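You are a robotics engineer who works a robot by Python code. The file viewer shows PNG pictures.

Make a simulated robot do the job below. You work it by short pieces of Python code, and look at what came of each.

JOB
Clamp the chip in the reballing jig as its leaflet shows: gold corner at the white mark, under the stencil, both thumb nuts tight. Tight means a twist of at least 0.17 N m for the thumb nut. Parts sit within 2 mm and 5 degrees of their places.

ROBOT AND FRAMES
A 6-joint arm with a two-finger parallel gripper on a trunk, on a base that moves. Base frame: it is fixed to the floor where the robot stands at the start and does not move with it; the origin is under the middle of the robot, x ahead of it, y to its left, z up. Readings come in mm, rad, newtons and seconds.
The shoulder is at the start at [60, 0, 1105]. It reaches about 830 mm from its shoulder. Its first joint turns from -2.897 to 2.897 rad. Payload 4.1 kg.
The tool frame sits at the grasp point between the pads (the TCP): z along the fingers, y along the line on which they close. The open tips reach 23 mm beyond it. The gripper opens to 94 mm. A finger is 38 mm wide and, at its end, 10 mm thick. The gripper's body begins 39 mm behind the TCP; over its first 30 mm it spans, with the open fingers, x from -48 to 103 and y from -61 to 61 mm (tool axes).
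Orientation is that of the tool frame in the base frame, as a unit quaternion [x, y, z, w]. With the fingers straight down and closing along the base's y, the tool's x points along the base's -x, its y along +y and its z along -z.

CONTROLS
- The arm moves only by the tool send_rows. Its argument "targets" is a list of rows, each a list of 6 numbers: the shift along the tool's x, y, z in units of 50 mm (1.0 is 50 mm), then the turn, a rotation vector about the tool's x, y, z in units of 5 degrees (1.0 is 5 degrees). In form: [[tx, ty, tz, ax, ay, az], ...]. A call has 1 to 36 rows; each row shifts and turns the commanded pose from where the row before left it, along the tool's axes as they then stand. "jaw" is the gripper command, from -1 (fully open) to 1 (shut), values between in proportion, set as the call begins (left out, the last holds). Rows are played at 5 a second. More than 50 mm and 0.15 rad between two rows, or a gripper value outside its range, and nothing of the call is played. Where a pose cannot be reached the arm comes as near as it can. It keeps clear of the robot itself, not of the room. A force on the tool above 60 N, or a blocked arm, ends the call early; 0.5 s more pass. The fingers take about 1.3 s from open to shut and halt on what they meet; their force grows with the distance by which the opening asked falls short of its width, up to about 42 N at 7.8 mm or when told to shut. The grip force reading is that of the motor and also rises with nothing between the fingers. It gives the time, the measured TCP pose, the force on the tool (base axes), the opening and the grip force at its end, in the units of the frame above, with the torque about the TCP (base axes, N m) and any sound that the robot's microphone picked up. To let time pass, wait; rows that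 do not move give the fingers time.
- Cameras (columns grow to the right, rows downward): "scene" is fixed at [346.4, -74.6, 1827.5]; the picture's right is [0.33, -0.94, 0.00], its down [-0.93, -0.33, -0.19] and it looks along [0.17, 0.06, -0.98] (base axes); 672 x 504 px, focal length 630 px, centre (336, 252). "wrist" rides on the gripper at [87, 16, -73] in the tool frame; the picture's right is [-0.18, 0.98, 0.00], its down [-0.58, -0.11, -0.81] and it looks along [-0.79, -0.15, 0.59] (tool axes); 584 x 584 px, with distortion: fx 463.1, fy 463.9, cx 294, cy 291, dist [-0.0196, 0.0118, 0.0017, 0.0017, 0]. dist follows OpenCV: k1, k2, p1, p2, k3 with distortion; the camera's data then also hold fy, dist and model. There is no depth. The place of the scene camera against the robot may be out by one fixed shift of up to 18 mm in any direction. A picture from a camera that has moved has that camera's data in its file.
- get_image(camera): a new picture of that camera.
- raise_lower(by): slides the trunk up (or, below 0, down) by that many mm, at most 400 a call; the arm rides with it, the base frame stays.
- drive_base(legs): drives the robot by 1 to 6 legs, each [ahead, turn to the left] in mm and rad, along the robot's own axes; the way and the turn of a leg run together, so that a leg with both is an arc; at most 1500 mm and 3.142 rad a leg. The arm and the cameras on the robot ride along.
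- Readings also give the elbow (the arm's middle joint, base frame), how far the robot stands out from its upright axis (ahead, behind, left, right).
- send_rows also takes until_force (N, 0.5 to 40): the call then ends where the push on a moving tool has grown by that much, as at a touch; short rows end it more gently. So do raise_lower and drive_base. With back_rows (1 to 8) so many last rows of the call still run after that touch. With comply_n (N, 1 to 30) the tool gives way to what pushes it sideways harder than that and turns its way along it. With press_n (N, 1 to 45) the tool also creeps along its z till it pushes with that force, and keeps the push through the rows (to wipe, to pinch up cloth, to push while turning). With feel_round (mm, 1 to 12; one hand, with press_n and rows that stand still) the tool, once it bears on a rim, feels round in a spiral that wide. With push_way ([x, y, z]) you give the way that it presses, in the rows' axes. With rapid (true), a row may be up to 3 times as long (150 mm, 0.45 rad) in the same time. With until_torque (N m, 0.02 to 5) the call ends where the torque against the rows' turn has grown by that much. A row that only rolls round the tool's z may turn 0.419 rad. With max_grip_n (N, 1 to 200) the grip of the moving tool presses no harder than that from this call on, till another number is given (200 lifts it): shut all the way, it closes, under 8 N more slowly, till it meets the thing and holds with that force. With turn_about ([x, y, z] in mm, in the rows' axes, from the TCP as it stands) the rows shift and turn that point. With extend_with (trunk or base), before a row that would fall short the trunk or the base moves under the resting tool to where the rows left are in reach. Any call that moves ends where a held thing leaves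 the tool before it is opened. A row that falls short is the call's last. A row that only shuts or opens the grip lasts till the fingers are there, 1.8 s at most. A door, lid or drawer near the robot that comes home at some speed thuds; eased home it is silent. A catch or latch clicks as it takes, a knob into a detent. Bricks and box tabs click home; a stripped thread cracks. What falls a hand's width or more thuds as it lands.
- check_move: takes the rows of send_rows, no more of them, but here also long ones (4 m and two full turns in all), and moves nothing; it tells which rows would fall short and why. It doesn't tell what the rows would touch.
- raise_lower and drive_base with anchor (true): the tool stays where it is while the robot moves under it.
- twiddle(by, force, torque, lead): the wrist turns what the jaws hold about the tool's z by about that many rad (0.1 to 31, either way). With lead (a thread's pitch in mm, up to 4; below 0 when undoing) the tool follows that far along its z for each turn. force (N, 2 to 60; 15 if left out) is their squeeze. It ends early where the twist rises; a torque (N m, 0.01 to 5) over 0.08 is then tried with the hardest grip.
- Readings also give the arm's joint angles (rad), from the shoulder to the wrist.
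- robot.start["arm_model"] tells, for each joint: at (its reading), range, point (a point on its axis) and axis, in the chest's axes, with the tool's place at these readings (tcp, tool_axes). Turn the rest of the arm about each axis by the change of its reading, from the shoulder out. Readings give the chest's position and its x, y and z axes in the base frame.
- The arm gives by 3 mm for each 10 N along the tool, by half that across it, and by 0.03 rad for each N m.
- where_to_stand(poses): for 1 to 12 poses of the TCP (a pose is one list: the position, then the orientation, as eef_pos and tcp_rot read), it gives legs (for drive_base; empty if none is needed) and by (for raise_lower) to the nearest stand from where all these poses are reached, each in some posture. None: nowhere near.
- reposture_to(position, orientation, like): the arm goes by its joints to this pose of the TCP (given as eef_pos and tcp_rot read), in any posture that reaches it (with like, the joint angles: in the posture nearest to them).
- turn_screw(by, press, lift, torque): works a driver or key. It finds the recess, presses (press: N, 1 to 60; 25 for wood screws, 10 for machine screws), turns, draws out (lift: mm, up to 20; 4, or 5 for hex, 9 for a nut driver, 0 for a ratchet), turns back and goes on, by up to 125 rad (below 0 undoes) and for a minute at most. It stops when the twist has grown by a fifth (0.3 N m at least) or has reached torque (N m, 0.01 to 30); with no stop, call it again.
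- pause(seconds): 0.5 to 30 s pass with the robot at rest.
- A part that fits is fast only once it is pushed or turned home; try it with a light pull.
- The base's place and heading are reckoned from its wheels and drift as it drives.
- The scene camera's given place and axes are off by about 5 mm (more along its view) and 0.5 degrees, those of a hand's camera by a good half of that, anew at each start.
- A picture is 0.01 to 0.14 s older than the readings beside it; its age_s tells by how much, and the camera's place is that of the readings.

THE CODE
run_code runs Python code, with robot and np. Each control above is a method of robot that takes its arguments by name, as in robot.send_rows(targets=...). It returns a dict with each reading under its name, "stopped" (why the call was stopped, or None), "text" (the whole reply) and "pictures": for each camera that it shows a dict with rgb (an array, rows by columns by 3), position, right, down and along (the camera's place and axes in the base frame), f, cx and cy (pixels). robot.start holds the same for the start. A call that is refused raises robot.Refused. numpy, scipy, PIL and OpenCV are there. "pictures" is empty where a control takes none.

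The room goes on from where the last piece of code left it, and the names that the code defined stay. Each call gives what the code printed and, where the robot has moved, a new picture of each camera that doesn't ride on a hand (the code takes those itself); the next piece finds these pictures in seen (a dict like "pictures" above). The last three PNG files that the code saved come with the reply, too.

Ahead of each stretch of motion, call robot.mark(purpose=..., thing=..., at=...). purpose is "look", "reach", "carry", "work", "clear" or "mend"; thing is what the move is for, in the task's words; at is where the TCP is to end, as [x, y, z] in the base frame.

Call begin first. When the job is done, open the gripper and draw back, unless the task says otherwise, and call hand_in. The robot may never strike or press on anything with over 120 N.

Request:
begin()

```text
The code runs in /workdir/runs/start0.
time: 0.0
eef_pos: [249.6, -320.9, 1188.4]
tcp_rot: [0.0, 1.0, 0.0, 0.0]
wrist_force: [-0.2, 0.7, -0.7]
ft_torque: [0.02, -0.04, 0.02]
width: 94.0
finger_force: 0.1
joint angles: [1.035, 0.003, 0.0, 1.831, 0.0, 1.307, -1.035]
elbow: [79.9, -32.1, 1416.7]
trunk travel left (down, up): [-535.0, 55.0]
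robot x, y, heading: [1.9, 0.4, -0.002]
stands out: [301.0, 255.0, 270.0, 381.0]
chest position: [0.3, -0.1, 1105.4]
chest axes: [[1.0, 0.0, 0.0], [0.0, 1.0, 0.0], [0.0, 0.0, 1.0]]
at 0 s; pictures: scene
```

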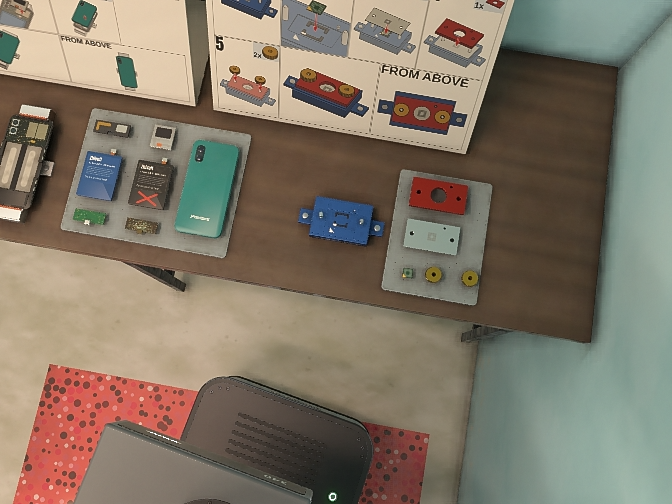

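```python
import numpy as np, cv2
from PIL import Image
print(robot.start.keys())
for k,v in robot.start.items():
    if k!='pictures': print(k, v)
p=robot.start['pictures']
for c,d in p.items():
    print(c,{k:v for k,v in d.items() if k!='rgb'})
im=p['scene']['rgb']
def crop(im,x0,y0,x1,y1,s,name):
    c=cv2.resize(np.ascontiguousarray(im[y0:y1,x0:x1]),None,fx=s,fy=s,interpolation=cv2.INTER_CUBIC)
    Image.fromarray(c).save(name)
crop(im,200,0,520,170,4,'a.png')
crop(im,285,160,505,310,6,'b.png')
w=robot.get_image(camera='wrist')
print(w.keys())
print({k:v for k,v in w['pictures']['wrist'].items() if k!='rgb'})
Image.fromarray(w['pictures']['wrist']['rgb']).save('c.png')
```

```text
dict_keys(['stopped', 'text', 'time', 'eef_pos', 'tcp_rot', 'wrist_force', 'ft_torque', 'width', 'finger_force', 'joint angles', 'elbow', 'trunk travel left (down, up)', 'robot x, y, heading', 'stands out', 'chest position', 'chest axes', 'pictures', 'arm_model'])
stopped None
text time: 0.0
eef_pos: [249.6, -320.9, 1188.4]
tcp_rot: [0.0, 1.0, 0.0, 0.0]
wrist_force: [-0.2, 0.7, -0.7]
ft_torque: [0.02, -0.04, 0.02]
width: 94.0
finger_force: 0.1
joint angles: [1.035, 0.003, 0.0, 1.831, 0.0, 1.307, -1.035]
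elbow: [79.9, -32.1, 1416.7]
trunk travel left (down, up): [-535.0, 55.0]
robot x, y, heading: [1.9, 0.4, -0.002]
stands out: [301.0, 255.0, 270.0, 381.0]
chest position: [0.3, -0.1, 1105.4]
chest axes: [[1.0, 0.0, 0.0], [0.0, 1.0, 0.0], [0.0, 0.0, 1.0]]
time 0.0
eef_pos [249.6, -320.9, 1188.4]
tcp_rot [0.0, 1.0, 0.0, 0.0]
wrist_force [-0.2, 0.7, -0.7]
ft_torque [0.02, -0.04, 0.02]
width 94.0
finger_force 0.1
joint angles [1.035, 0.003, 0.0, 1.831, 0.0, 1.307, -1.035]
elbow [79.9, -32.1, 1416.7]
trunk travel left (down, up) [-535.0, 55.0]
robot x, y, heading [1.9, 0.4, -0.002]
stands out [301.0, 255.0, 270.0, 381.0]
chest position [0.3, -0.1, 1105.4]
chest axes [[1.0, 0.0, 0.0], [0.0, 1.0, 0.0], [0.0, 0.0, 1.0]]
arm_model {'at': [1.03463, 0.00367, 0.0, 1.83033, 0.0, 1.3076, -1.03446], 'range': [[-2.86234, 2.86234], [-1.46608, 2.05949], [0.0, 0.0], [0.03491, 2.56563], [-2.86234, 2.86234], [-2.00713, 2.00713], [-3.00197, 3.00197]], 'point': [[60.0, 0.0, -160.8], [60.0, 0.0, 0.1], [60.2, -0.3, 93.7], [79.1, -32.1, 312.1], [137.1, -129.7, 319.0], [250.1, -319.8, 259.4], [250.1, -319.8, 189.4]], 'axis': [[0.0, 0.0, -1.0], [0.8597, 0.5109, 0.0], [0.0, 0.0, 0.0], [0.8597, 0.5109, 0.0], [0.4933, -0.83, -0.2602], [0.8596, 0.5109, -0.0001], [-0.0001, -0.0001, -1.0]], 'slides': [False, False, False, False, False, False, False], 'tcp': [250.1, -319.8, 82.4], 'tool_axes': [[-1.0, 0.0001, 0.0001], [0.0001, 1.0, -0.0001], [-0.0001, -0.0001, -1.0]]}
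scene {'position': array([ 346.4,  -74.6, 1827.5]), 'right': array([ 0.3333, -0.9428,  0.    ]), 'down': array([-0.9265, -0.3275, -0.1855]), 'along': array([ 0.1749,  0.0618, -0.9826]), 'f': 630.3, 'cx': 336.0, 'cy': 252.0, 'age_s': 0.029}
wrist {'position': array([ 163.4, -302.2, 1261. ]), 'right': array([1.862e-01, 9.825e-01, 3.000e-04]), 'down': array([ 0.5819, -0.1105,  0.8057]), 'along': array([ 0.7917, -0.1499, -0.5923]), 'f': 463.1, 'cx': 294.0, 'cy': 291.0, 'fy': 463.9, 'dist': array([-0.0196,  0.0118,  0.0017,  0.0017,  0.    ]), 'model': 'radial', 'age_s': 0.037}
dict_keys(['stopped', 'text', 'taken', 'pictures'])
{'position': array([ 163.4, -302.2, 1261. ]), 'right': array([1.862e-01, 9.825e-01, 3.000e-04]), 'down': array([ 0.5819, -0.1105,  0.8057]), 'along': array([ 0.7917, -0.1499, -0.5923]), 'f': 463.1, 'cx': 294.0, 'cy': 291.0, 'fy': 463.9, 'dist': array([-0.0196,  0.0118,  0.0017,  0.0017,  0.    ]), 'model': 'radial', 'age_s': 0.037}
at 0 s; pictures: a.png, b.png, c.png
```

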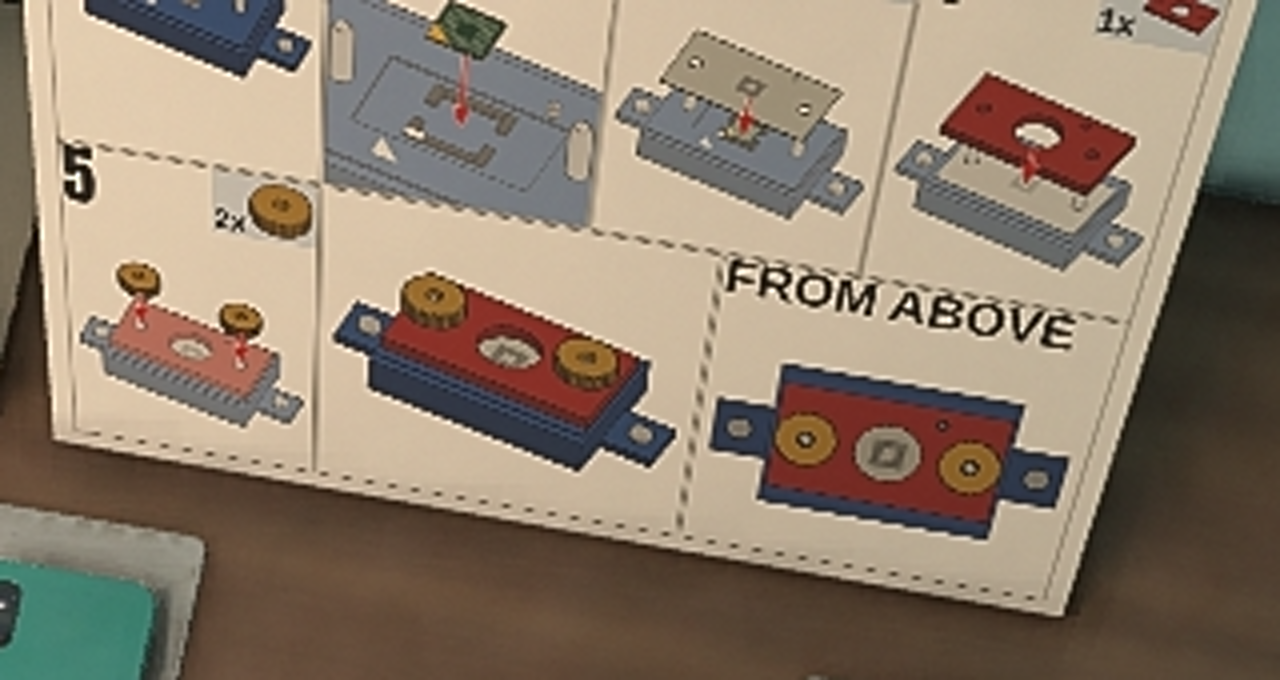

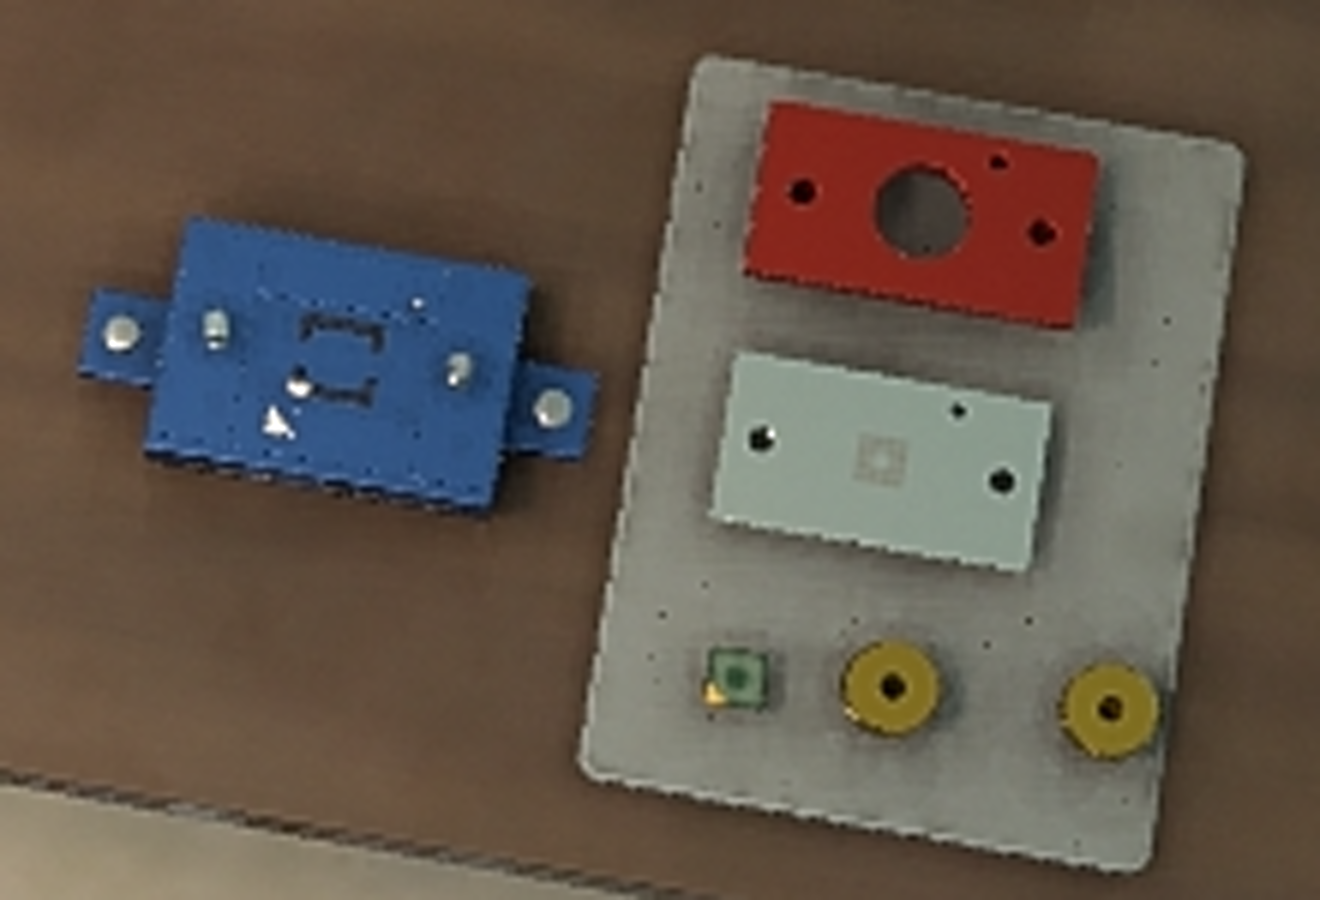

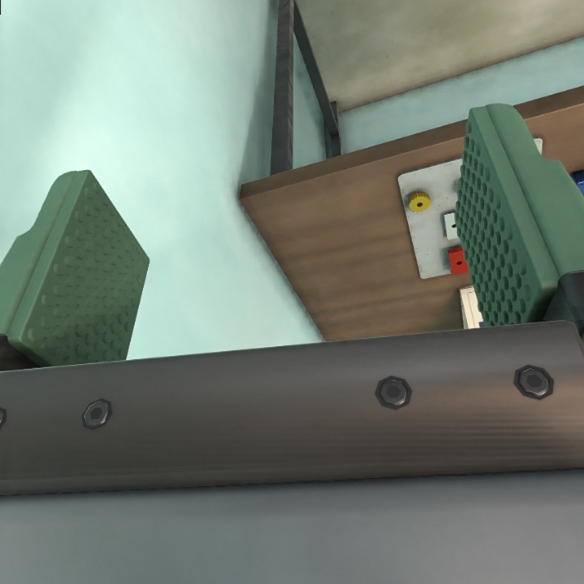

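```python
from scipy.spatial.transform import Rotation as Rot
S0=robot.start['pictures']['scene']; W0=w['pictures']['wrist']
def ray(c,u,v):
    if 'dist' in c and c['dist'] is not None:
        K=np.array([[c['f'],0,c['cx']],[0,c.get('fy',c['f']),c['cy']],[0,0,1]])
        x,y=cv2.undistortPoints(np.array([[[u,v]]],float),K,np.array(c['dist'],float))[0,0]
    else:
        x,y=(u-c['cx'])/c['f'],(v-c['cy'])/c['f']
    d=np.array(c['right'])*x+np.array(c['down'])*y+np.array(c['along'])
    return np.array(c['position'],float),d/np.linalg.norm(d)
def onz(c,u,v,z):
    o,d=ray(c,u,v); return o+d*(z-o[2])/d[2]
def proj(c,P):
    P=np.atleast_2d(np.array(P,float))-np.array(c['position'])
    X=np.stack([P@c['right'],P@c['down'],P@c['along']],1)
    x,y=X[:,0]/X[:,2],X[:,1]/X[:,2]
    if 'dist' in c:
        k1,k2,p1,p2,k3=c['dist']; r2=x*x+y*y; f=1+k1*r2+k2*r2**2+k3*r2**3
        x,y=x*f+2*p1*x*y+p2*(r2+2*x*x), y*f+p1*(r2+2*y*y)+2*p2*x*y
    return np.stack([x*c['f']+c['cx'],y*c.get('fy',c['f'])+c['cy']],1)
def tri(obs):
    A=np.zeros((3,3));b=np.zeros(3);rs=[]
    for c,u,v in obs:
        o,d=ray(c,u,v);M=np.eye(3)-np.outer(d,d);A+=M;b+=M@o;rs.append((o,M))
    P=np.linalg.solve(A,b);return P,[round(float(np.linalg.norm(M@(P-o))),2) for o,M in rs]
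crop(W0['rgb'],380,120,584,340,5,'c.png')
print(tri([(S0,470.0,278),(W0,419.5,204)]))
print(tri([(S0,591,343),(W0,241,197)]))
print(tri([(S0,458.5,198.7),(W0,459.5,263)]))
print(tri([(S0,451.8,240.2),(W0,452.5,227)]))
```

```text
(array([ 549.51722164, -225.93260803,  866.66116191]), [3.99, 3.99])
(array([ 516.88281641, -431.16014732,  850.61569885]), [1.38, 1.38])
(array([ 663.60789404, -171.421844  ,  869.12387986]), [4.28, 4.28])
(array([ 598.7657295 , -183.29615486,  862.48854623]), [5.43, 5.43])
at 0 s; pictures: c.png
```

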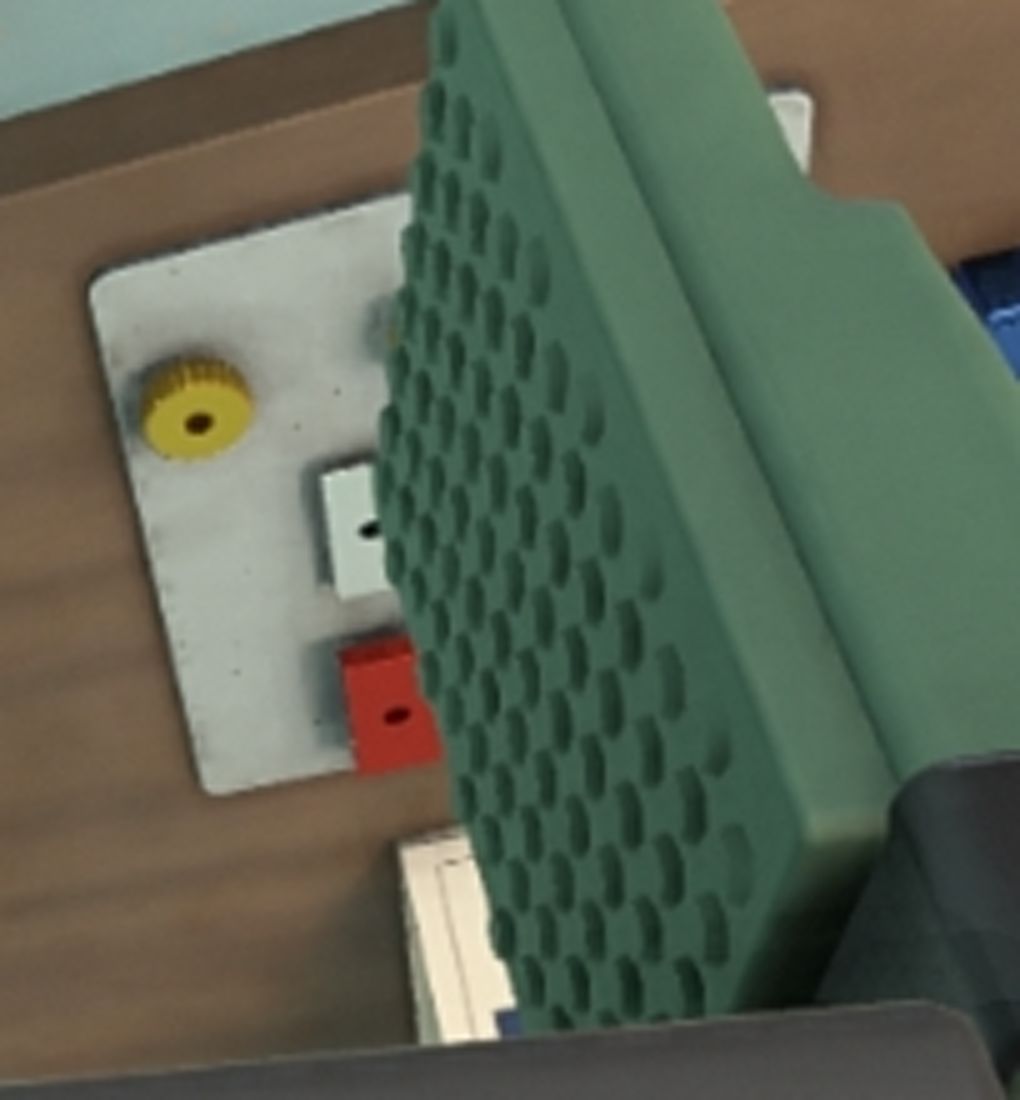

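```python
def b2s(x,y): return 285+(x+0.5)/6-0.5,160+(y+0.5)/6-0.5
pts={'chip':(737,680,860),'nut1':(892,687,865),'nut2':(1110,709,865),'stencil hL':(762,438,860),'stencil hR':(1002,481,860),'stencil pin':(958,410,860),
'st c1':(736,351,860),'st c2':(1054,404,860),'st c3':(1028,572,860),'st c4':(711,516,860),
'red hL':(802,191,865),'red hR':(1042,233,865),'red pin':(997,162,865),'red c1':(772,101,865),'red c2':(1100,153,865),'red c3':(1075,328,865),'red c4':(745,272,865),
'studL':(215,328,875),'studR':(459,370,875),'pin':(418,302,875),'white':(298,385,875),'tri':(278,424,875),
'j1':(190,217,875),'j2':(529,274,875),'j3':(490,503,875),'j4':(147,446,875),'scrL':(121,332,856),'scrR':(552,408,856)}
for k,(x,y,z) in pts.items(): print(k,onz(S0,*b2s(x,y),z).round(1))
for uv in [(213,108),(467,153),(591,343),(620,68),(0,240)]: print(uv,onz(S0,*uv,850).round(1))
```

```text
chip [ 524.4 -129.3  860. ]
nut1 [ 535.1 -167.2  865. ]
nut2 [ 548.3 -221.8  865. ]
stencil hL [ 587.5 -115.4  860. ]
stencil hR [ 597.4 -178.1  860. ]
stencil pin [ 611.7 -161.5  860. ]
st c1 [ 607.5 -101.6  860. ]
st c2 [ 621.7 -184.7  860. ]
st c3 [ 576.6 -191.8  860. ]
st c4 [ 563.2 -109.3  860. ]
red hL [ 653.1 -104.3  865. ]
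red hR [ 663.3 -167.4  865. ]
red pin [ 677.8 -150.4  865. ]
red c1 [674.  -89.1 865. ]
red c2 [ 689.3 -175.3  865. ]
red c3 [ 641.6 -183.3  865. ]
red c4 [627.2 -97.  865. ]
studL [564.2  28.1 875. ]
studR [574.7 -35.2 875. ]
pin [588.3 -19.3 875. ]
white [557.1   2.7 875. ]
tri [545.6   4.1 875. ]
j1 [590.1  44.3 875. ]
j2 [605. -44. 875.]
j3 [544.2 -54.2 875. ]
j4 [528.9  34.  875. ]
scrL [559.2  53.2 856. ]
scrR [577.7 -60.9 856. ]
(213, 108) [680.7 258.7 850. ]
(467, 153) [ 745.9 -159.4  850. ]
(591, 343) [ 516.8 -429.9  850. ]
(620, 68) [ 973.4 -356.1  850. ]
(0, 240) [361.2 495.1 850. ]
at 0 s; pictures: none, as the robot has not moved
```

```python
import time, pickle
R0=np.diag([-1.,1,-1])
def Ryaw(deg,pitch=0,roll=0):
    return Rot.from_euler('z',deg,degrees=True).as_matrix()@Rot.from_euler('y',pitch,degrees=True).as_matrix()@Rot.from_euler('x',roll,degrees=True).as_matrix()@R0
last=robot.start
def pose(r=None):
    r=r or last
    return np.array(r['eef_pos'],float),Rot.from_quat(r['tcp_rot']).as_matrix()
def ypr(R):
    return Rot.from_matrix(R@R0.T).as_euler('ZYX',degrees=True).round(2)
def rows_from(p,R,poses):
    rows=[]
    for q,Q in poses:
        t=R.T@(q-p)/50; a=Rot.from_matrix(R.T@Q).as_rotvec()/np.radians(5)
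        rows.append([float(x) for x in np.r_[t,a]]); p,R=q,Q
    return rows
def path(p,R,way,Q,step=35,astep=6,nmin=2,ease=True,blend=25):
    # polyline with rounded corners, eased speed
    pts=[np.array(p,float)]+[np.array(x,float) for x in way]
    dense=[pts[0]]
    for i in range(1,len(pts)-1):
        a,b,c=pts[i-1],pts[i],pts[i+1]
        ra=min(blend,np.linalg.norm(b-a)/2); rc=min(blend,np.linalg.norm(c-b)/2)
        s=b+(a-b)/np.linalg.norm(a-b)*ra; e=b+(c-b)/np.linalg.norm(c-b)*rc
        for t in np.linspace(0,1,15): dense.append((1-t)**2*s+2*t*(1-t)*b+t*t*e)
    dense.append(pts[-1]); dense=np.array(dense)
    L=np.r_[0,np.cumsum(np.linalg.norm(np.diff(dense,axis=0),axis=1))]
    rv=Rot.from_matrix(R.T@Q).as_rotvec(); ang=np.degrees(np.linalg.norm(rv))
    k=1.3 if ease else 1
    n=int(max(nmin,np.ceil(k*L[-1]/step),np.ceil(k*ang/astep)))
    out=[]
    for i in range(1,n+1):
        t=i/n
        s=(0.4*t+0.6*(3*t*t-2*t**3)) if ease else t
        q=np.array([np.interp(s*L[-1],L,dense[:,j]) for j in range(3)]) if L[-1]>1e-6 else pts[-1]
        out.append((q,R@Rot.from_rotvec(rv*s).as_matrix()))
    return out
def show(r):
    p,R=pose(r)
    print('t',r['time'],'pos',p,'ypr',ypr(R),'F',r['wrist_force'],'T',r['ft_torque'],'w',r['width'],'ff',r['finger_force'],'stopped',r['stopped'])
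def go(way,Q,step=35,astep=6,nmin=2,ease=True,blend=25,hold=0,frm=None,**kw):
    global last
    p,R=frm or pose()
    rows=rows_from(p,R,path(p,R,way,Q,step,astep,nmin,ease,blend))+[[0.]*6]*hold
    last=robot.send_rows(targets=rows,**kw); show(last); return last
def jaw(wd): return float(np.clip(1-2*wd/94,-1,1))
shots={}
def snap(name,n=1):
    ims=[]
    for i in range(n):
        c=robot.get_image(camera='wrist')['pictures']['wrist']; ims.append(c['rgb'].astype(float))
    c=dict(c); c['rgb']=np.clip(np.mean(ims,0),0,255).round().astype(np.uint8); c['tcp']=pose(); c['width']=last['width']; shots[name]=c
    Image.fromarray(c['rgb']).save(name+'.png'); return c
p0,Rs=pose()
camp=Rs.T@(W0['position']-p0); camR=Rs.T@np.stack([W0['right'],W0['down'],W0['along']],1)
print(camp,camR)
def camat(p,R):
    M=R@camR; c=dict(W0); c.update(position=np.array(p)+R@camp,right=M[:,0],down=M[:,1],along=M[:,2]); return c
for P,yw in [((455,-85,975),15),((460,-90,960),15),((450,-95,980),17)]:
    c=camat(P,Ryaw(yw)); print(P,proj(c,[(524,-129,855),(569,-3,875),(564,28,875),(575,-35,875),(592,-147,858)]).round().tolist())
print(robot.check_move(targets=rows_from(p0,Rs,path(p0,Rs,[(455,-85,975)],Ryaw(15))))['text'])
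```

```text
[ 86.2  18.7 -72.6] [[-1.862e-01 -5.819e-01 -7.917e-01]
 [ 9.825e-01 -1.105e-01 -1.499e-01]
 [-3.000e-04 -8.057e-01  5.923e-01]]
(455, -85, 975) [[194.0, 167.0], [416.0, 264.0], [471.0, 261.0], [359.0, 268.0], [175.0, 255.0]]
(460, -90, 960) [[200.0, 179.0], [431.0, 279.0], [489.0, 276.0], [372.0, 283.0], [179.0, 269.0]]
(450, -95, 980) [[210.0, 167.0], [420.0, 266.0], [473.0, 265.0], [366.0, 269.0], [185.0, 253.0]]
every row is in reach
at 0 s; pictures: scene
```

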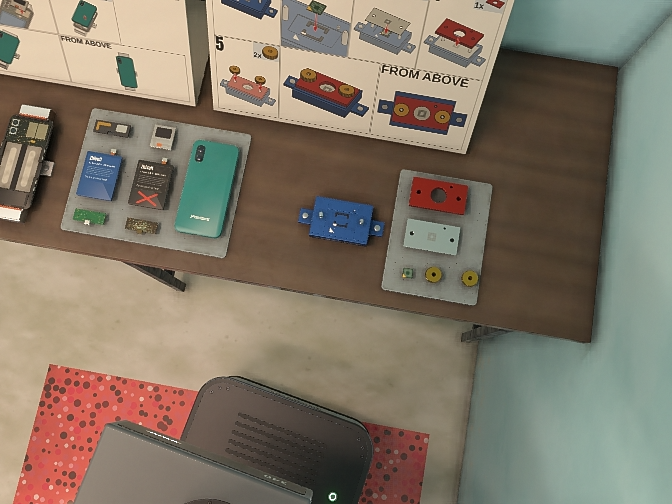

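```python
robot.mark(purpose='reach',thing='chip',at=[524,-129,876])
go([(468,-80,975)],Ryaw(16),step=42)
c=snap('A',4)
print({k:v for k,v in c.items() if k!='rgb'})
crop(c['rgb'],300,170,520,340,6,'a.png')
crop(c['rgb'],100,110,300,350,5,'b.png')
```

```text
t 3.0 pos [468.7 -79.5 973.5] ypr [15.98  0.15 -0.21] F [-0.1, 0.2, 0.5] T [-0.05, -0.01, -0.02] w 94.0 ff 0.1 stopped None
{'position': array([ 380.4,  -87.1, 1047.8]), 'right': array([-0.0919,  0.9958, -0.0042]), 'down': array([0.5914, 0.058 , 0.8042]), 'along': array([ 0.8011,  0.0714, -0.5943]), 'f': 463.1, 'cx': 294.0, 'cy': 291.0, 'fy': 463.9, 'dist': array([-0.0196,  0.0118,  0.0017,  0.0017,  0.    ]), 'model': 'radial', 'age_s': 0.03, 'tcp': (array([468.7, -79.5, 973.5]), array([[-0.96133381, -0.27538207, -0.00142482],
       [-0.27537406,  0.9613278 , -0.00424043],
       [ 0.00253746, -0.00368411, -0.99998999]])), 'width': 94.0}
at 3 s; pictures: scene, A.png, a.png, b.png
```

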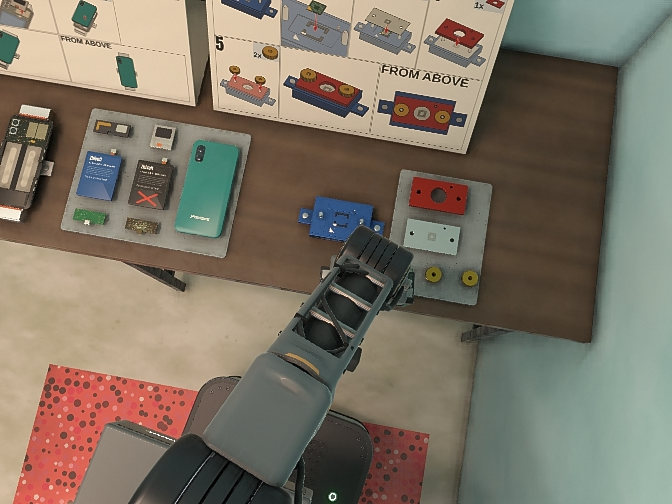

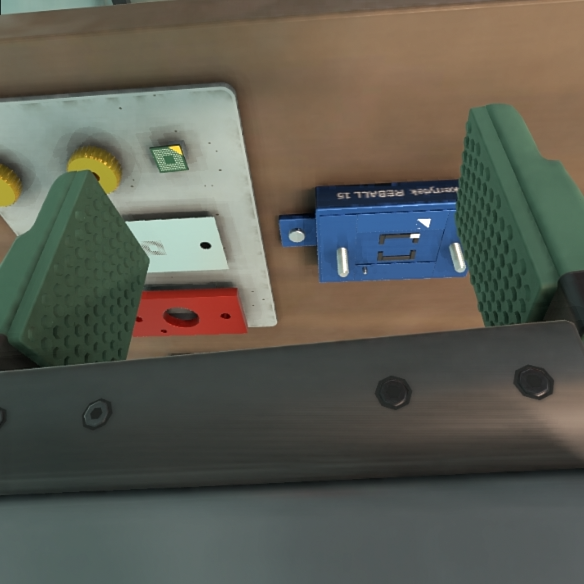

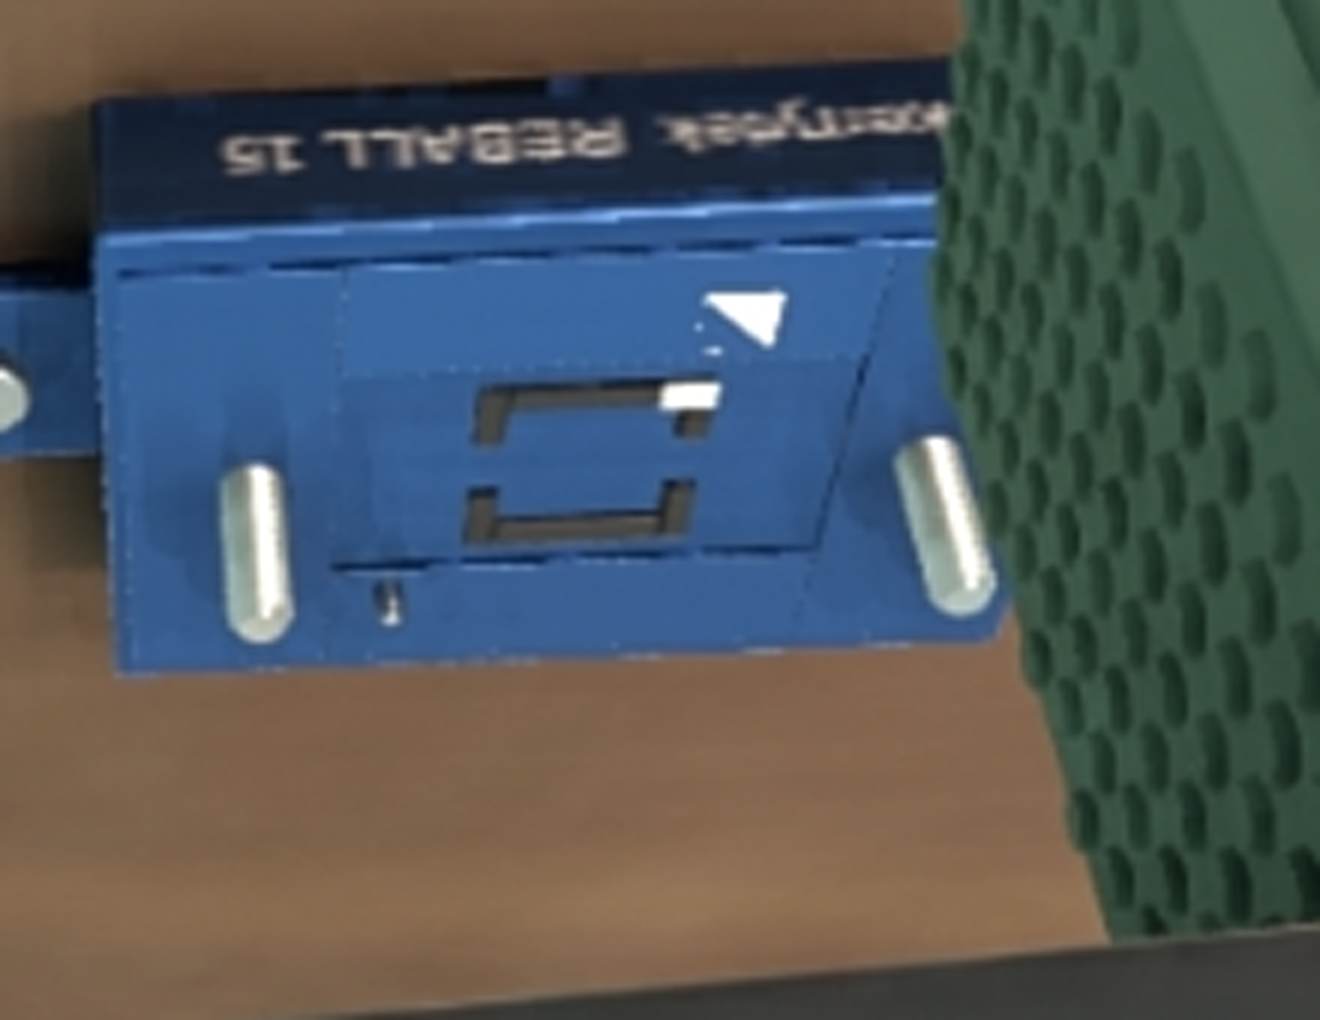

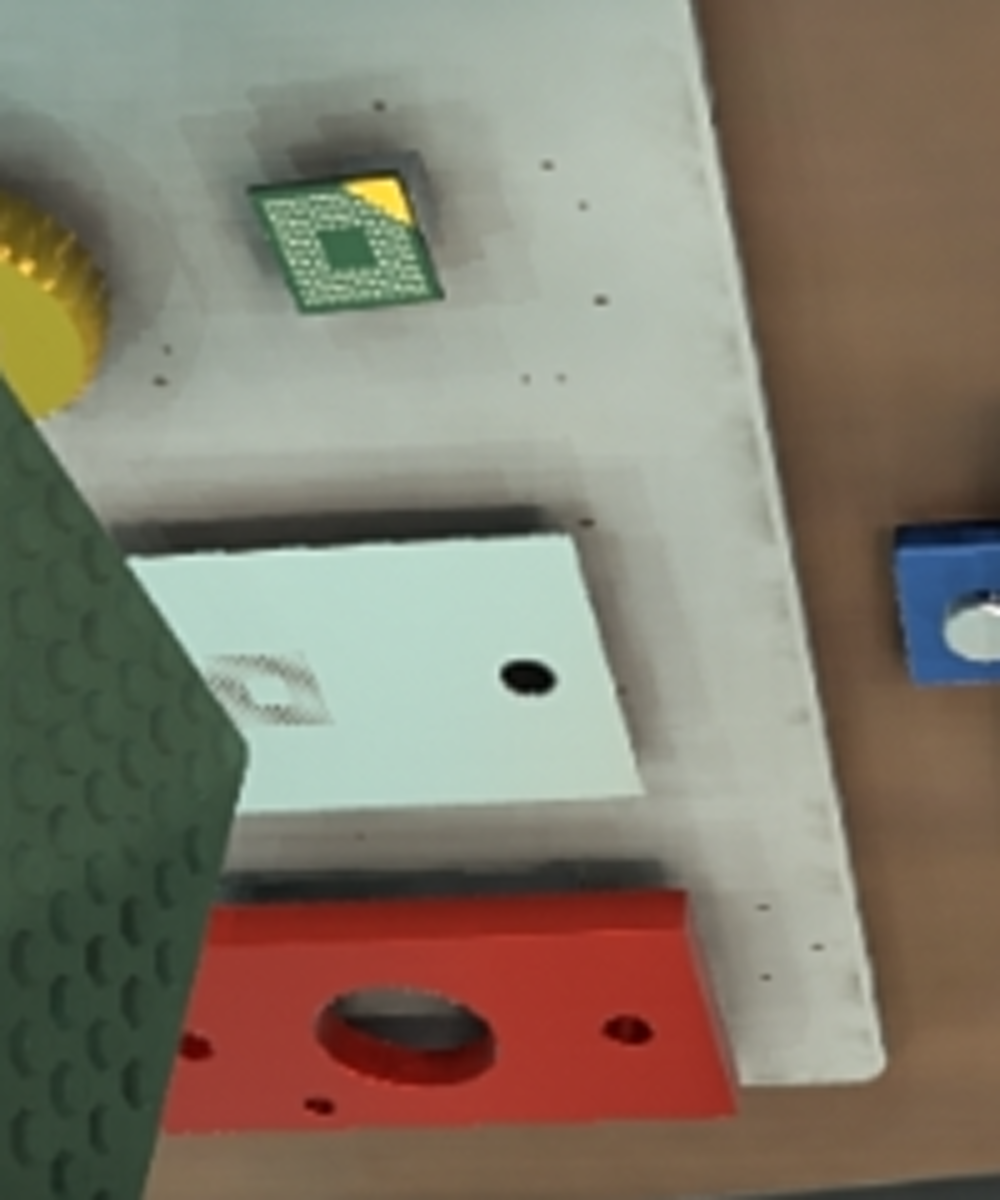

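```python
A=shots['A']
crop(A['rgb'],0,150,170,380,5,'a.png')
crop(A['rgb'],430,90,584,340,5,'b.png')
print(last['text'])
pA,RA=pose()
print(RA.T@np.stack([A['right'],A['down'],A['along']],1)); print(camR)
crop(A['rgb'],140,130,200,185,16,'c.png')
```

```text
time: 3.0
eef_pos: [468.7, -79.5, 973.5]
tcp_rot: [-0.139, 0.99, -0.002, -0.001]
wrist_force: [-0.1, 0.2, 0.5]
ft_torque: [-0.05, -0.01, -0.02]
width: 94.0
finger_force: 0.1
joint angles: [0.19, 0.426, 0.0, 1.972, -0.007, 0.744, -0.463]
elbow: [218.9, -29.5, 1372.5]
joints allow a turn about the tool's z of: [3.491, -2.443]
trunk travel left (down, up): [-535.0, 55.0]
robot x, y, heading: [1.9, 0.4, -0.002]
stands out: [519.0, 255.0, 271.0, 268.0]
chest position: [0.4, 0.0, 1105.4]
chest axes: [[1.0, 0.0, -0.0001], [0.0, 1.0, -0.0001], [0.0001, 0.0001, 1.0]]
[[-1.85881574e-01 -5.82463886e-01 -7.91294230e-01]
 [ 9.82613311e-01 -1.10066708e-01 -1.49780301e-01]
 [ 1.08274550e-04 -8.05280536e-01  5.92849865e-01]]
[[-1.862e-01 -5.819e-01 -7.917e-01]
 [ 9.825e-01 -1.105e-01 -1.499e-01]
 [-3.000e-04 -8.057e-01  5.923e-01]]
at 3 s; pictures: a.png, b.png, c.png
```

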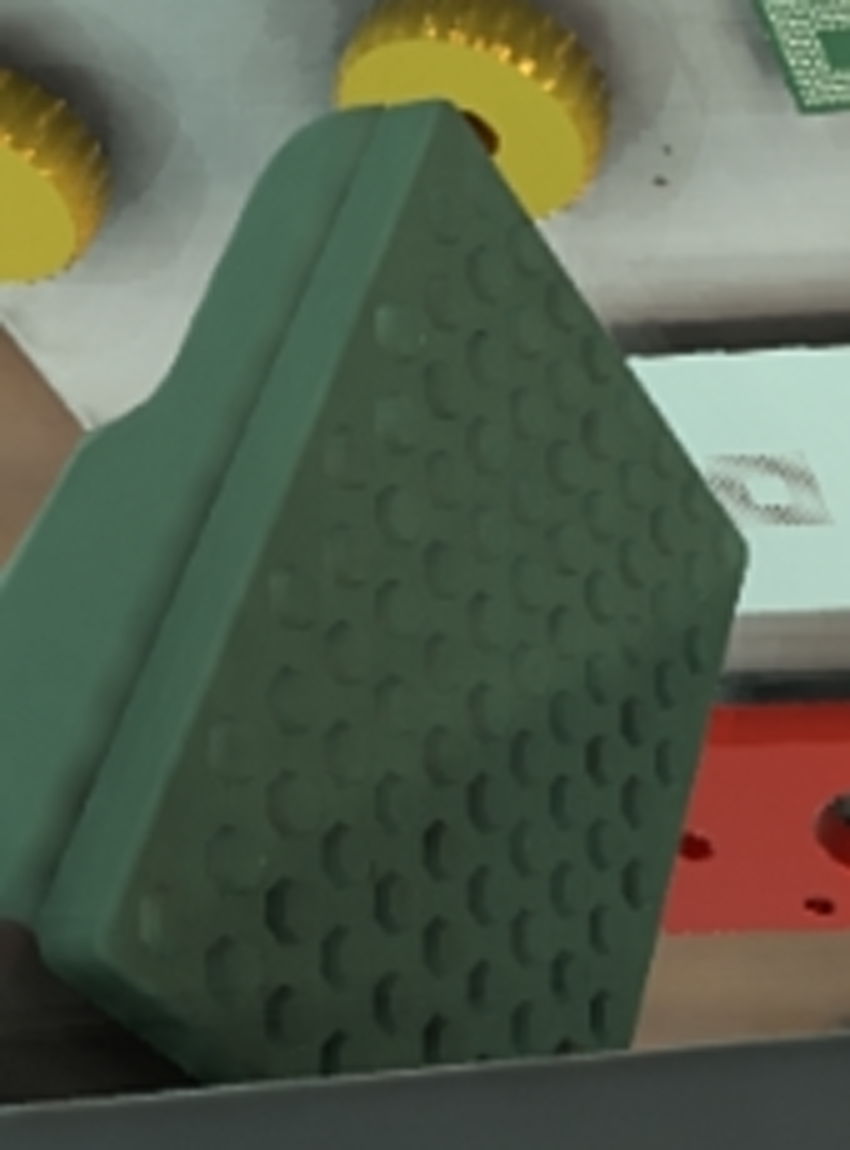

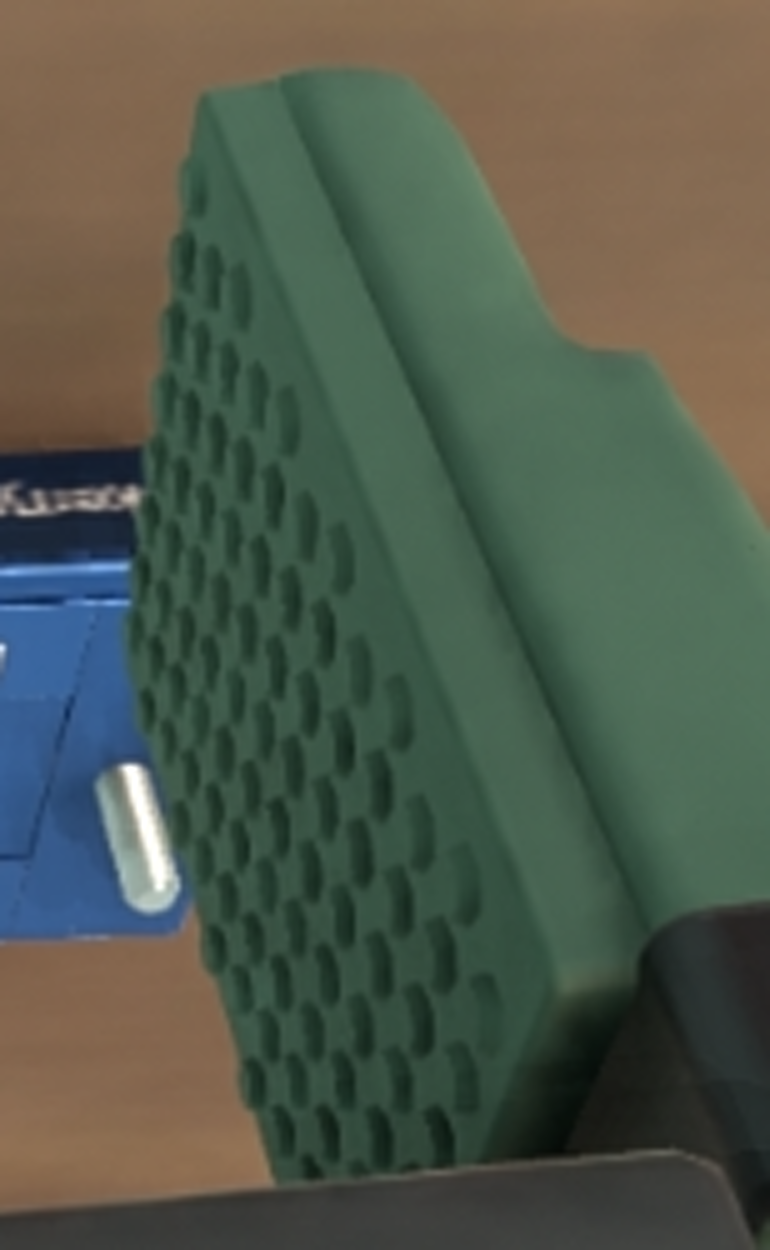

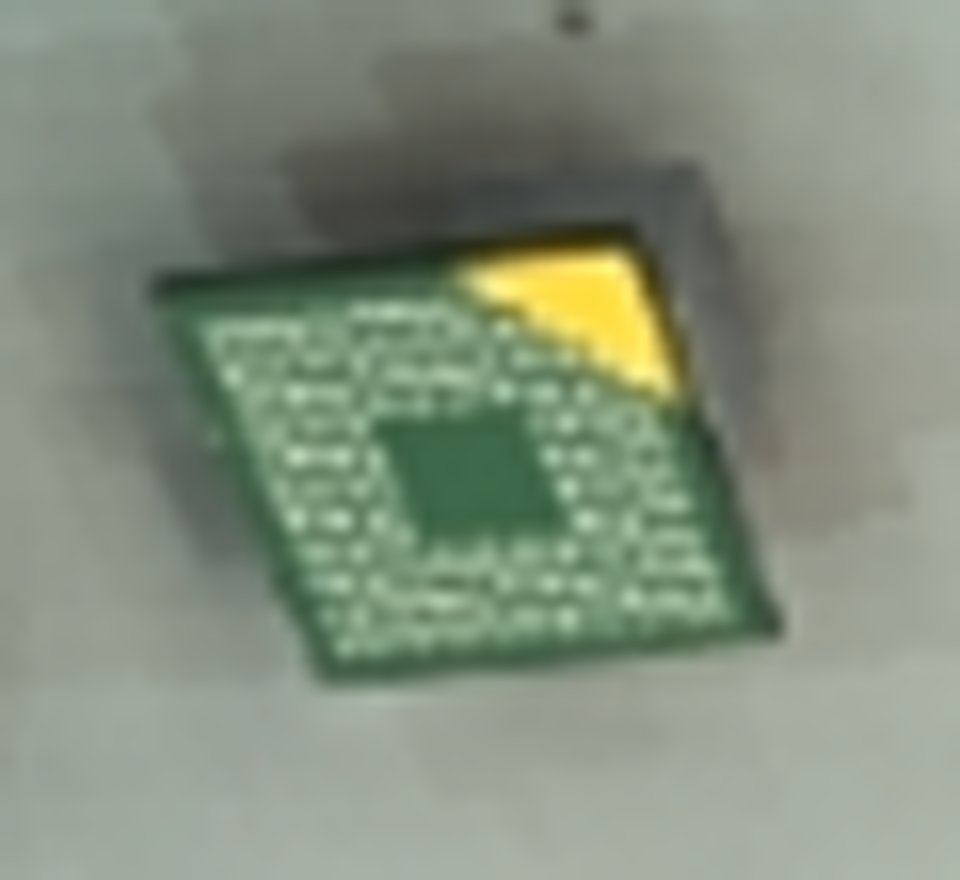

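```python
def cp(x0,y0,s,x,y): return x0+(x+0.5)/s-0.5,y0+(y+0.5)/s-0.5
camR=(camR+RA.T@np.stack([A['right'],A['down'],A['along']],1))/2
U,_,Vt=np.linalg.svd(camR); camR=U@Vt
camp=np.array([87.,16.5,-73.2])
CT=camat(np.zeros(3),np.eye(3))
def ony(c,u,v,y):
    o,d=ray(c,u,v); return o+d*(y-o[1])/d[1]
fl={'Lnear':(cp(0,150,5,449,97),-47),'Lfar':(cp(0,150,5,752,552),-47),'Ltop':(cp(0,150,5,100,955),-47),
'Rnear':(cp(430,90,5,200,90),47),'Rfar':(cp(430,90,5,124,650),47),'Rtop':(cp(430,90,5,562,985),47)}
for k,(uv,y) in fl.items(): print(k,np.round(uv,1),ony(CT,*uv,y).round(1))
print('chip',tri([(S0,*b2s(737,680)),(A,*cp(140,130,16,470,478))]))
print('stencil hL',tri([(S0,*b2s(762,438)),(A,*cp(100,110,5,527,678))]))
print('stencil c4',tri([(S0,*b2s(711,516)),(A,*cp(100,110,5,572,535))]))
print('red hL',tri([(S0,*b2s(802,191)),(A,*cp(100,110,5,628,1030))]))
print('tri',tri([(S0,*b2s(278,424)),(A,*cp(300,170,6,755,311))]))
print('j2',tri([(S0,*b2s(529,274)),(A,*cp(300,170,6,115,677))]))
print('scrR',tri([(S0,*b2s(552,408)),(A,297,236.5)]))
cc=[cp(140,130,16,*q) for q in [(150,300),(635,245),(780,640),(320,690)]]
for z in (856,860,864):
    P=np.array([onz(A,*q,z) for q in cc]); d=np.roll(P,-1,0)-P
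    print(z,P.mean(0).round(1),np.linalg.norm(d,axis=1).round(2),np.degrees(np.arctan2(d[:,1],d[:,0])).round(1))
```

```text
Lnear [ 89.4 169. ] [ 23.9 -47.   18.5]
Lfar [150. 260.] [-11.2 -47.   18.2]
Ltop [ 19.6 340.6] [ 24.  -47.  -30.3]
Rnear [469.6 107.6] [15.2 47.  30.7]
Rfar [454.4 219.6] [-25.4  47.   32. ]
Rtop [542.  286.6] [ 15.6  47.  -24.8]
chip (array([ 521.38096358, -130.84787281,  872.34359021]), [2.38, 2.38])
stencil hL (array([ 585.27791152, -118.05071908,  866.83930948]), [3.01, 3.01])
stencil c4 (array([ 561.22030101, -111.88604749,  867.14665888]), [2.84, 2.84])
red hL (array([ 650.62590823, -107.32759936,  871.98596629]), [3.27, 3.27])
tri (array([548.20953534,   1.37771821, 870.72539612]), [3.55, 3.55])
j2 (array([606.54101956, -47.6609352 , 871.7575361 ]), [3.82, 3.82])
scrR (array([576.55218091, -64.4860449 , 862.540787  ]), [3.54, 3.54])
856 [ 533.5 -137.3  856. ] [15.58 15.19 15.52 15.22] [ 102.5   11.8  -77.3 -168. ]
860 [ 530.3 -136.2  860. ] [15.25 14.87 15.2  14.9 ] [ 102.5   11.8  -77.3 -168. ]
864 [ 527.1 -135.2  864. ] [14.93 14.55 14.87 14.59] [ 102.5   11.8  -77.3 -168. ]
at 3 s; pictures: none, as the robot has not moved
```

```python
robot.mark(purpose='reach',thing='chip',at=[528,-132,884])
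go([(524,-129,935),(528,-132,910)],Ryaw(12.1),step=25,jaw=jaw(27))
c=snap('B',4)
print({k:v for k,v in c.items() if k in('position','right','down','along')})
crop(c['rgb'],200,80,400,280,6,'a.png')
```

```text
t 4.7 pos [ 527.7 -132.5  910.3] ypr [12.17 -0.26  0.32] F [-0.3, 0.1, 0.0] T [0.0, 0.03, 0.01] w 26.5 ff 0.0 stopped None
{'position': array([ 437.7, -134.1,  982.3]), 'right': array([-0.0285,  0.9996,  0.0052]), 'down': array([0.5889, 0.0127, 0.8081]), 'along': array([ 0.8077,  0.0261, -0.5891])}
at 5 s; pictures: scene, B.png, a.png
```

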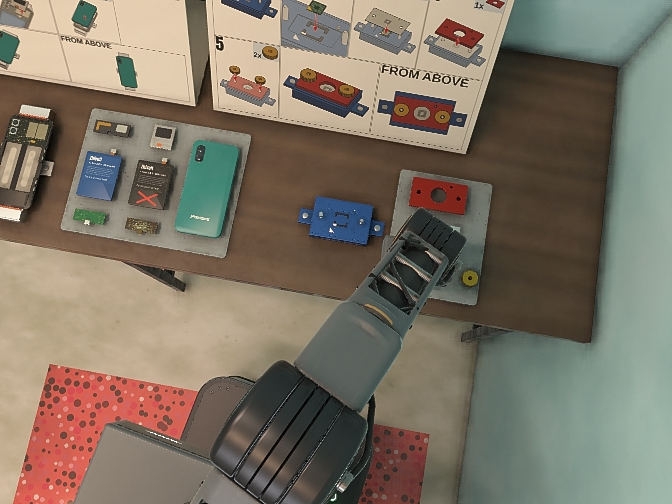

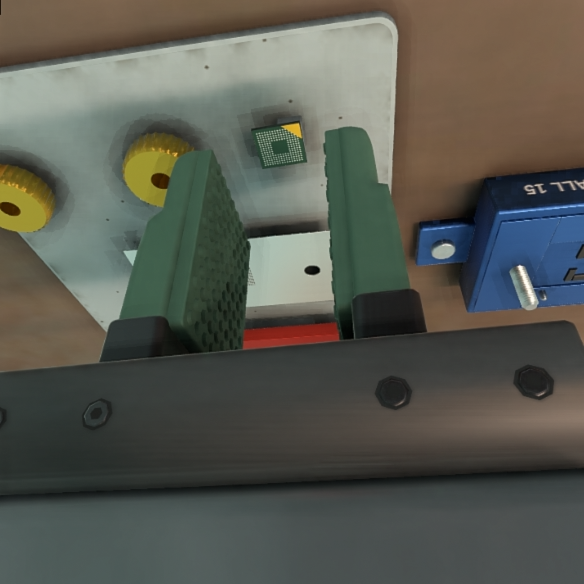

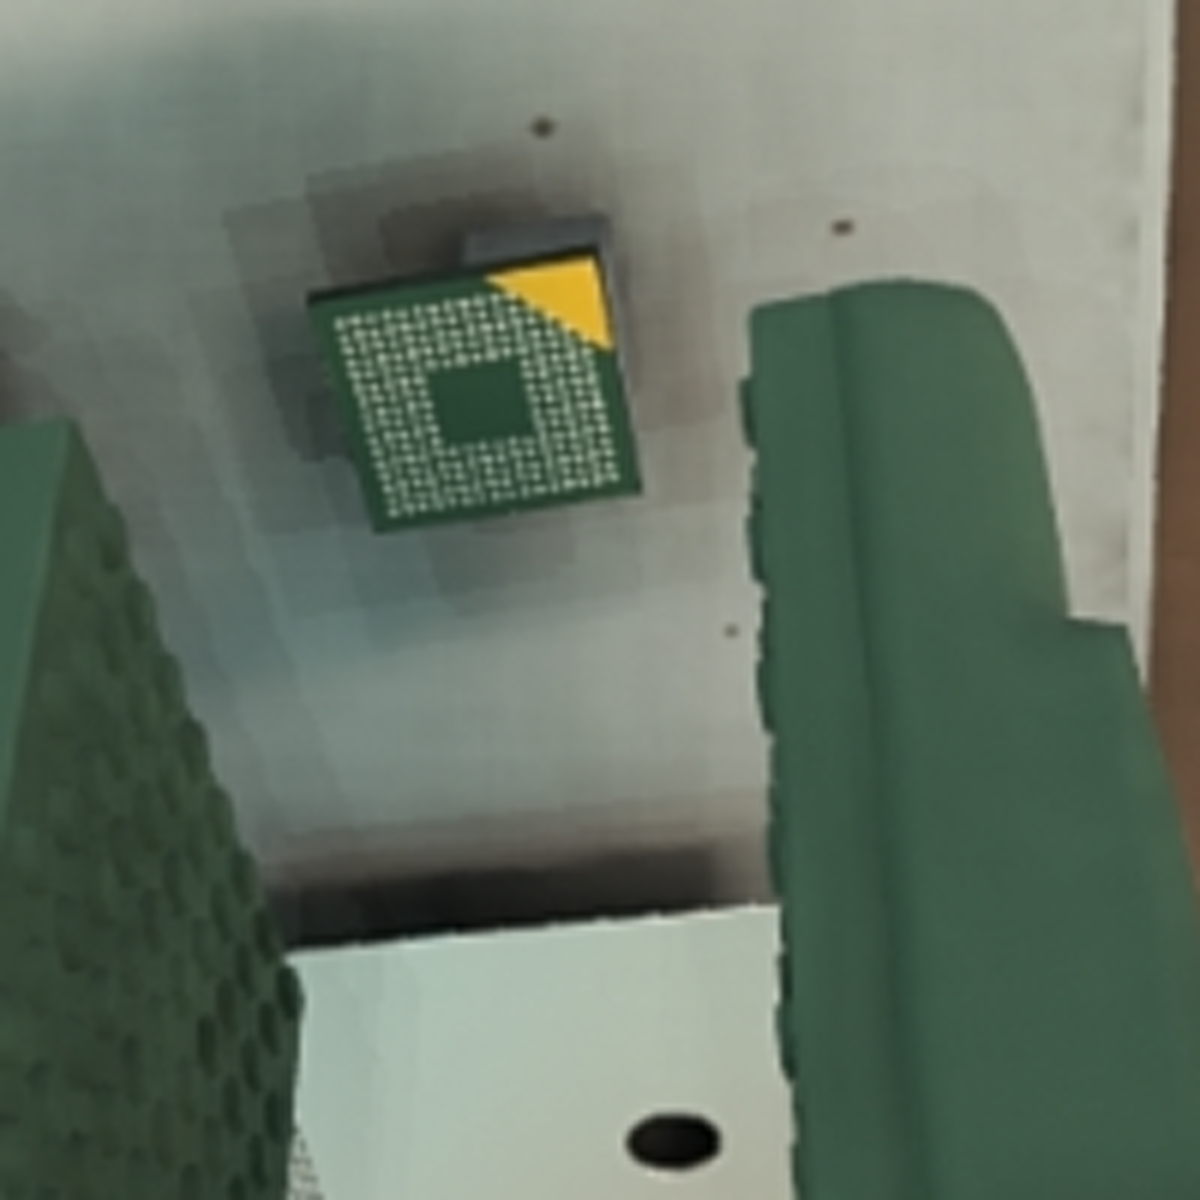

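```python
AM=robot.start['arm_model']
def fk(r,q=None):
    q=np.array(r['joint angles']) if q is None else q
    T=np.eye(4)
    for i in range(7):
        a=np.array(AM['axis'][i]); 
        if np.linalg.norm(a)<.5: continue
        a=a/np.linalg.norm(a); Rm=Rot.from_rotvec(a*(q[i]-AM['at'][i])).as_matrix(); p=np.array(AM['point'][i])
        M=np.eye(4);M[:3,:3]=Rm;M[:3,3]=p-Rm@p;T=T@M
    p=T[:3,:3]@np.array(AM['tcp'])+T[:3,3]; R=T[:3,:3]@np.array(AM['tool_axes']).T
    C=np.array(r['chest axes']).T
    return C@p+np.array(r['chest position']),C@R
B=shots['B']
print(last['text'])
p,R=fk(last); print('fk B',p.round(2),ypr(R))
p,R=fk(last,np.array([0.19, 0.426, 0.0, 1.972, -0.007, 0.744, -0.463])); print('fk A',p.round(2),ypr(R))
p,R=fk(robot.start); print('fk 0',p.round(2),ypr(R))
def tcp_from_cam(c):
    M=np.stack([c['right'],c['down'],c['along']],1); R=M@camR.T; U,_,Vt=np.linalg.svd(R); R=U@Vt
    return np.array(c['position'])-R@camp,R
for n,c in [('0',W0),('A',A),('B',B)]:
    p,R=tcp_from_cam(c); print('cam',n,p.round(2),ypr(R))
# commanded chain
pc,Rc=np.array([250.4,-319.9,1187.8]),R0.copy()
for (pr,Rr),(pt,Rt) in [((p0,Rs),(np.array([468,-80,975.]),Ryaw(16))),((pA,RA),(np.array([528,-132,910.]),Ryaw(12.1)))]:
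    pc=pc+Rc@Rr.T@(pt-pr); Rc=Rc@Rr.T@Rt; print('cmd',pc.round(2),ypr(Rc))
for i in range(3):
    x=robot.get_image(camera='wrist'); print(x['text'][:300], x['pictures']['wrist']['position'],x['pictures']['wrist']['along'])
```

```text
time: 4.7
eef_pos: [527.7, -132.5, 910.3]
tcp_rot: [-0.106, 0.994, 0.003, 0.002]
wrist_force: [-0.3, 0.1, 0.0]
ft_torque: [0.0, 0.03, 0.01]
width: 26.5
finger_force: 0.0
joint angles: [0.278, 0.728, 0.0, 1.688, 0.01, 0.726, -0.499]
elbow: [286.5, -63.1, 1316.2]
joints allow a turn about the tool's z of: [3.491, -2.443]
trunk travel left (down, up): [-535.0, 55.0]
robot x, y, heading: [1.9, 0.4, -0.002]
stands out: [580.0, 255.0, 271.0, 268.0]
chest position: [0.3, 0.0, 1105.4]
chest axes: [[1.0, 0.0, 0.0], [0.0, 1.0, -0.0001], [0.0, 0.0001, 1.0]]
fk B [ 527.28 -132.    909.44] [12.24 -0.16  0.33]
fk A [469.23 -79.45 974.34] [15.94  0.14 -0.24]
fk 0 [ 250.23 -319.88 1187.82] [ 0.   -0.01 -0.04]
cam 0 [ 250.42 -318.7  1187.83] [-0.01 -0.02  0.01]
cam A [468.45 -79.32 974.41] [15.99  0.17 -0.22]
cam B [ 526.52 -131.22  909.49] [12.36 -0.3   0.24]
cmd [468.8 -79.  974.4] [16.  0.  0.]
cmd [ 528.2  -131.21  910.76] [12.12 -0.13  0.22]
taken [ 437.7 -134.1  982.3] [ 0.8077  0.0261 -0.5891]
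taken [ 437.7 -134.1  982.3] [ 0.8077  0.0261 -0.5891]
taken [ 437.7 -134.1  982.3] [ 0.8077  0.0261 -0.5891]
at 5 s; pictures: none, as the robot has not moved
```

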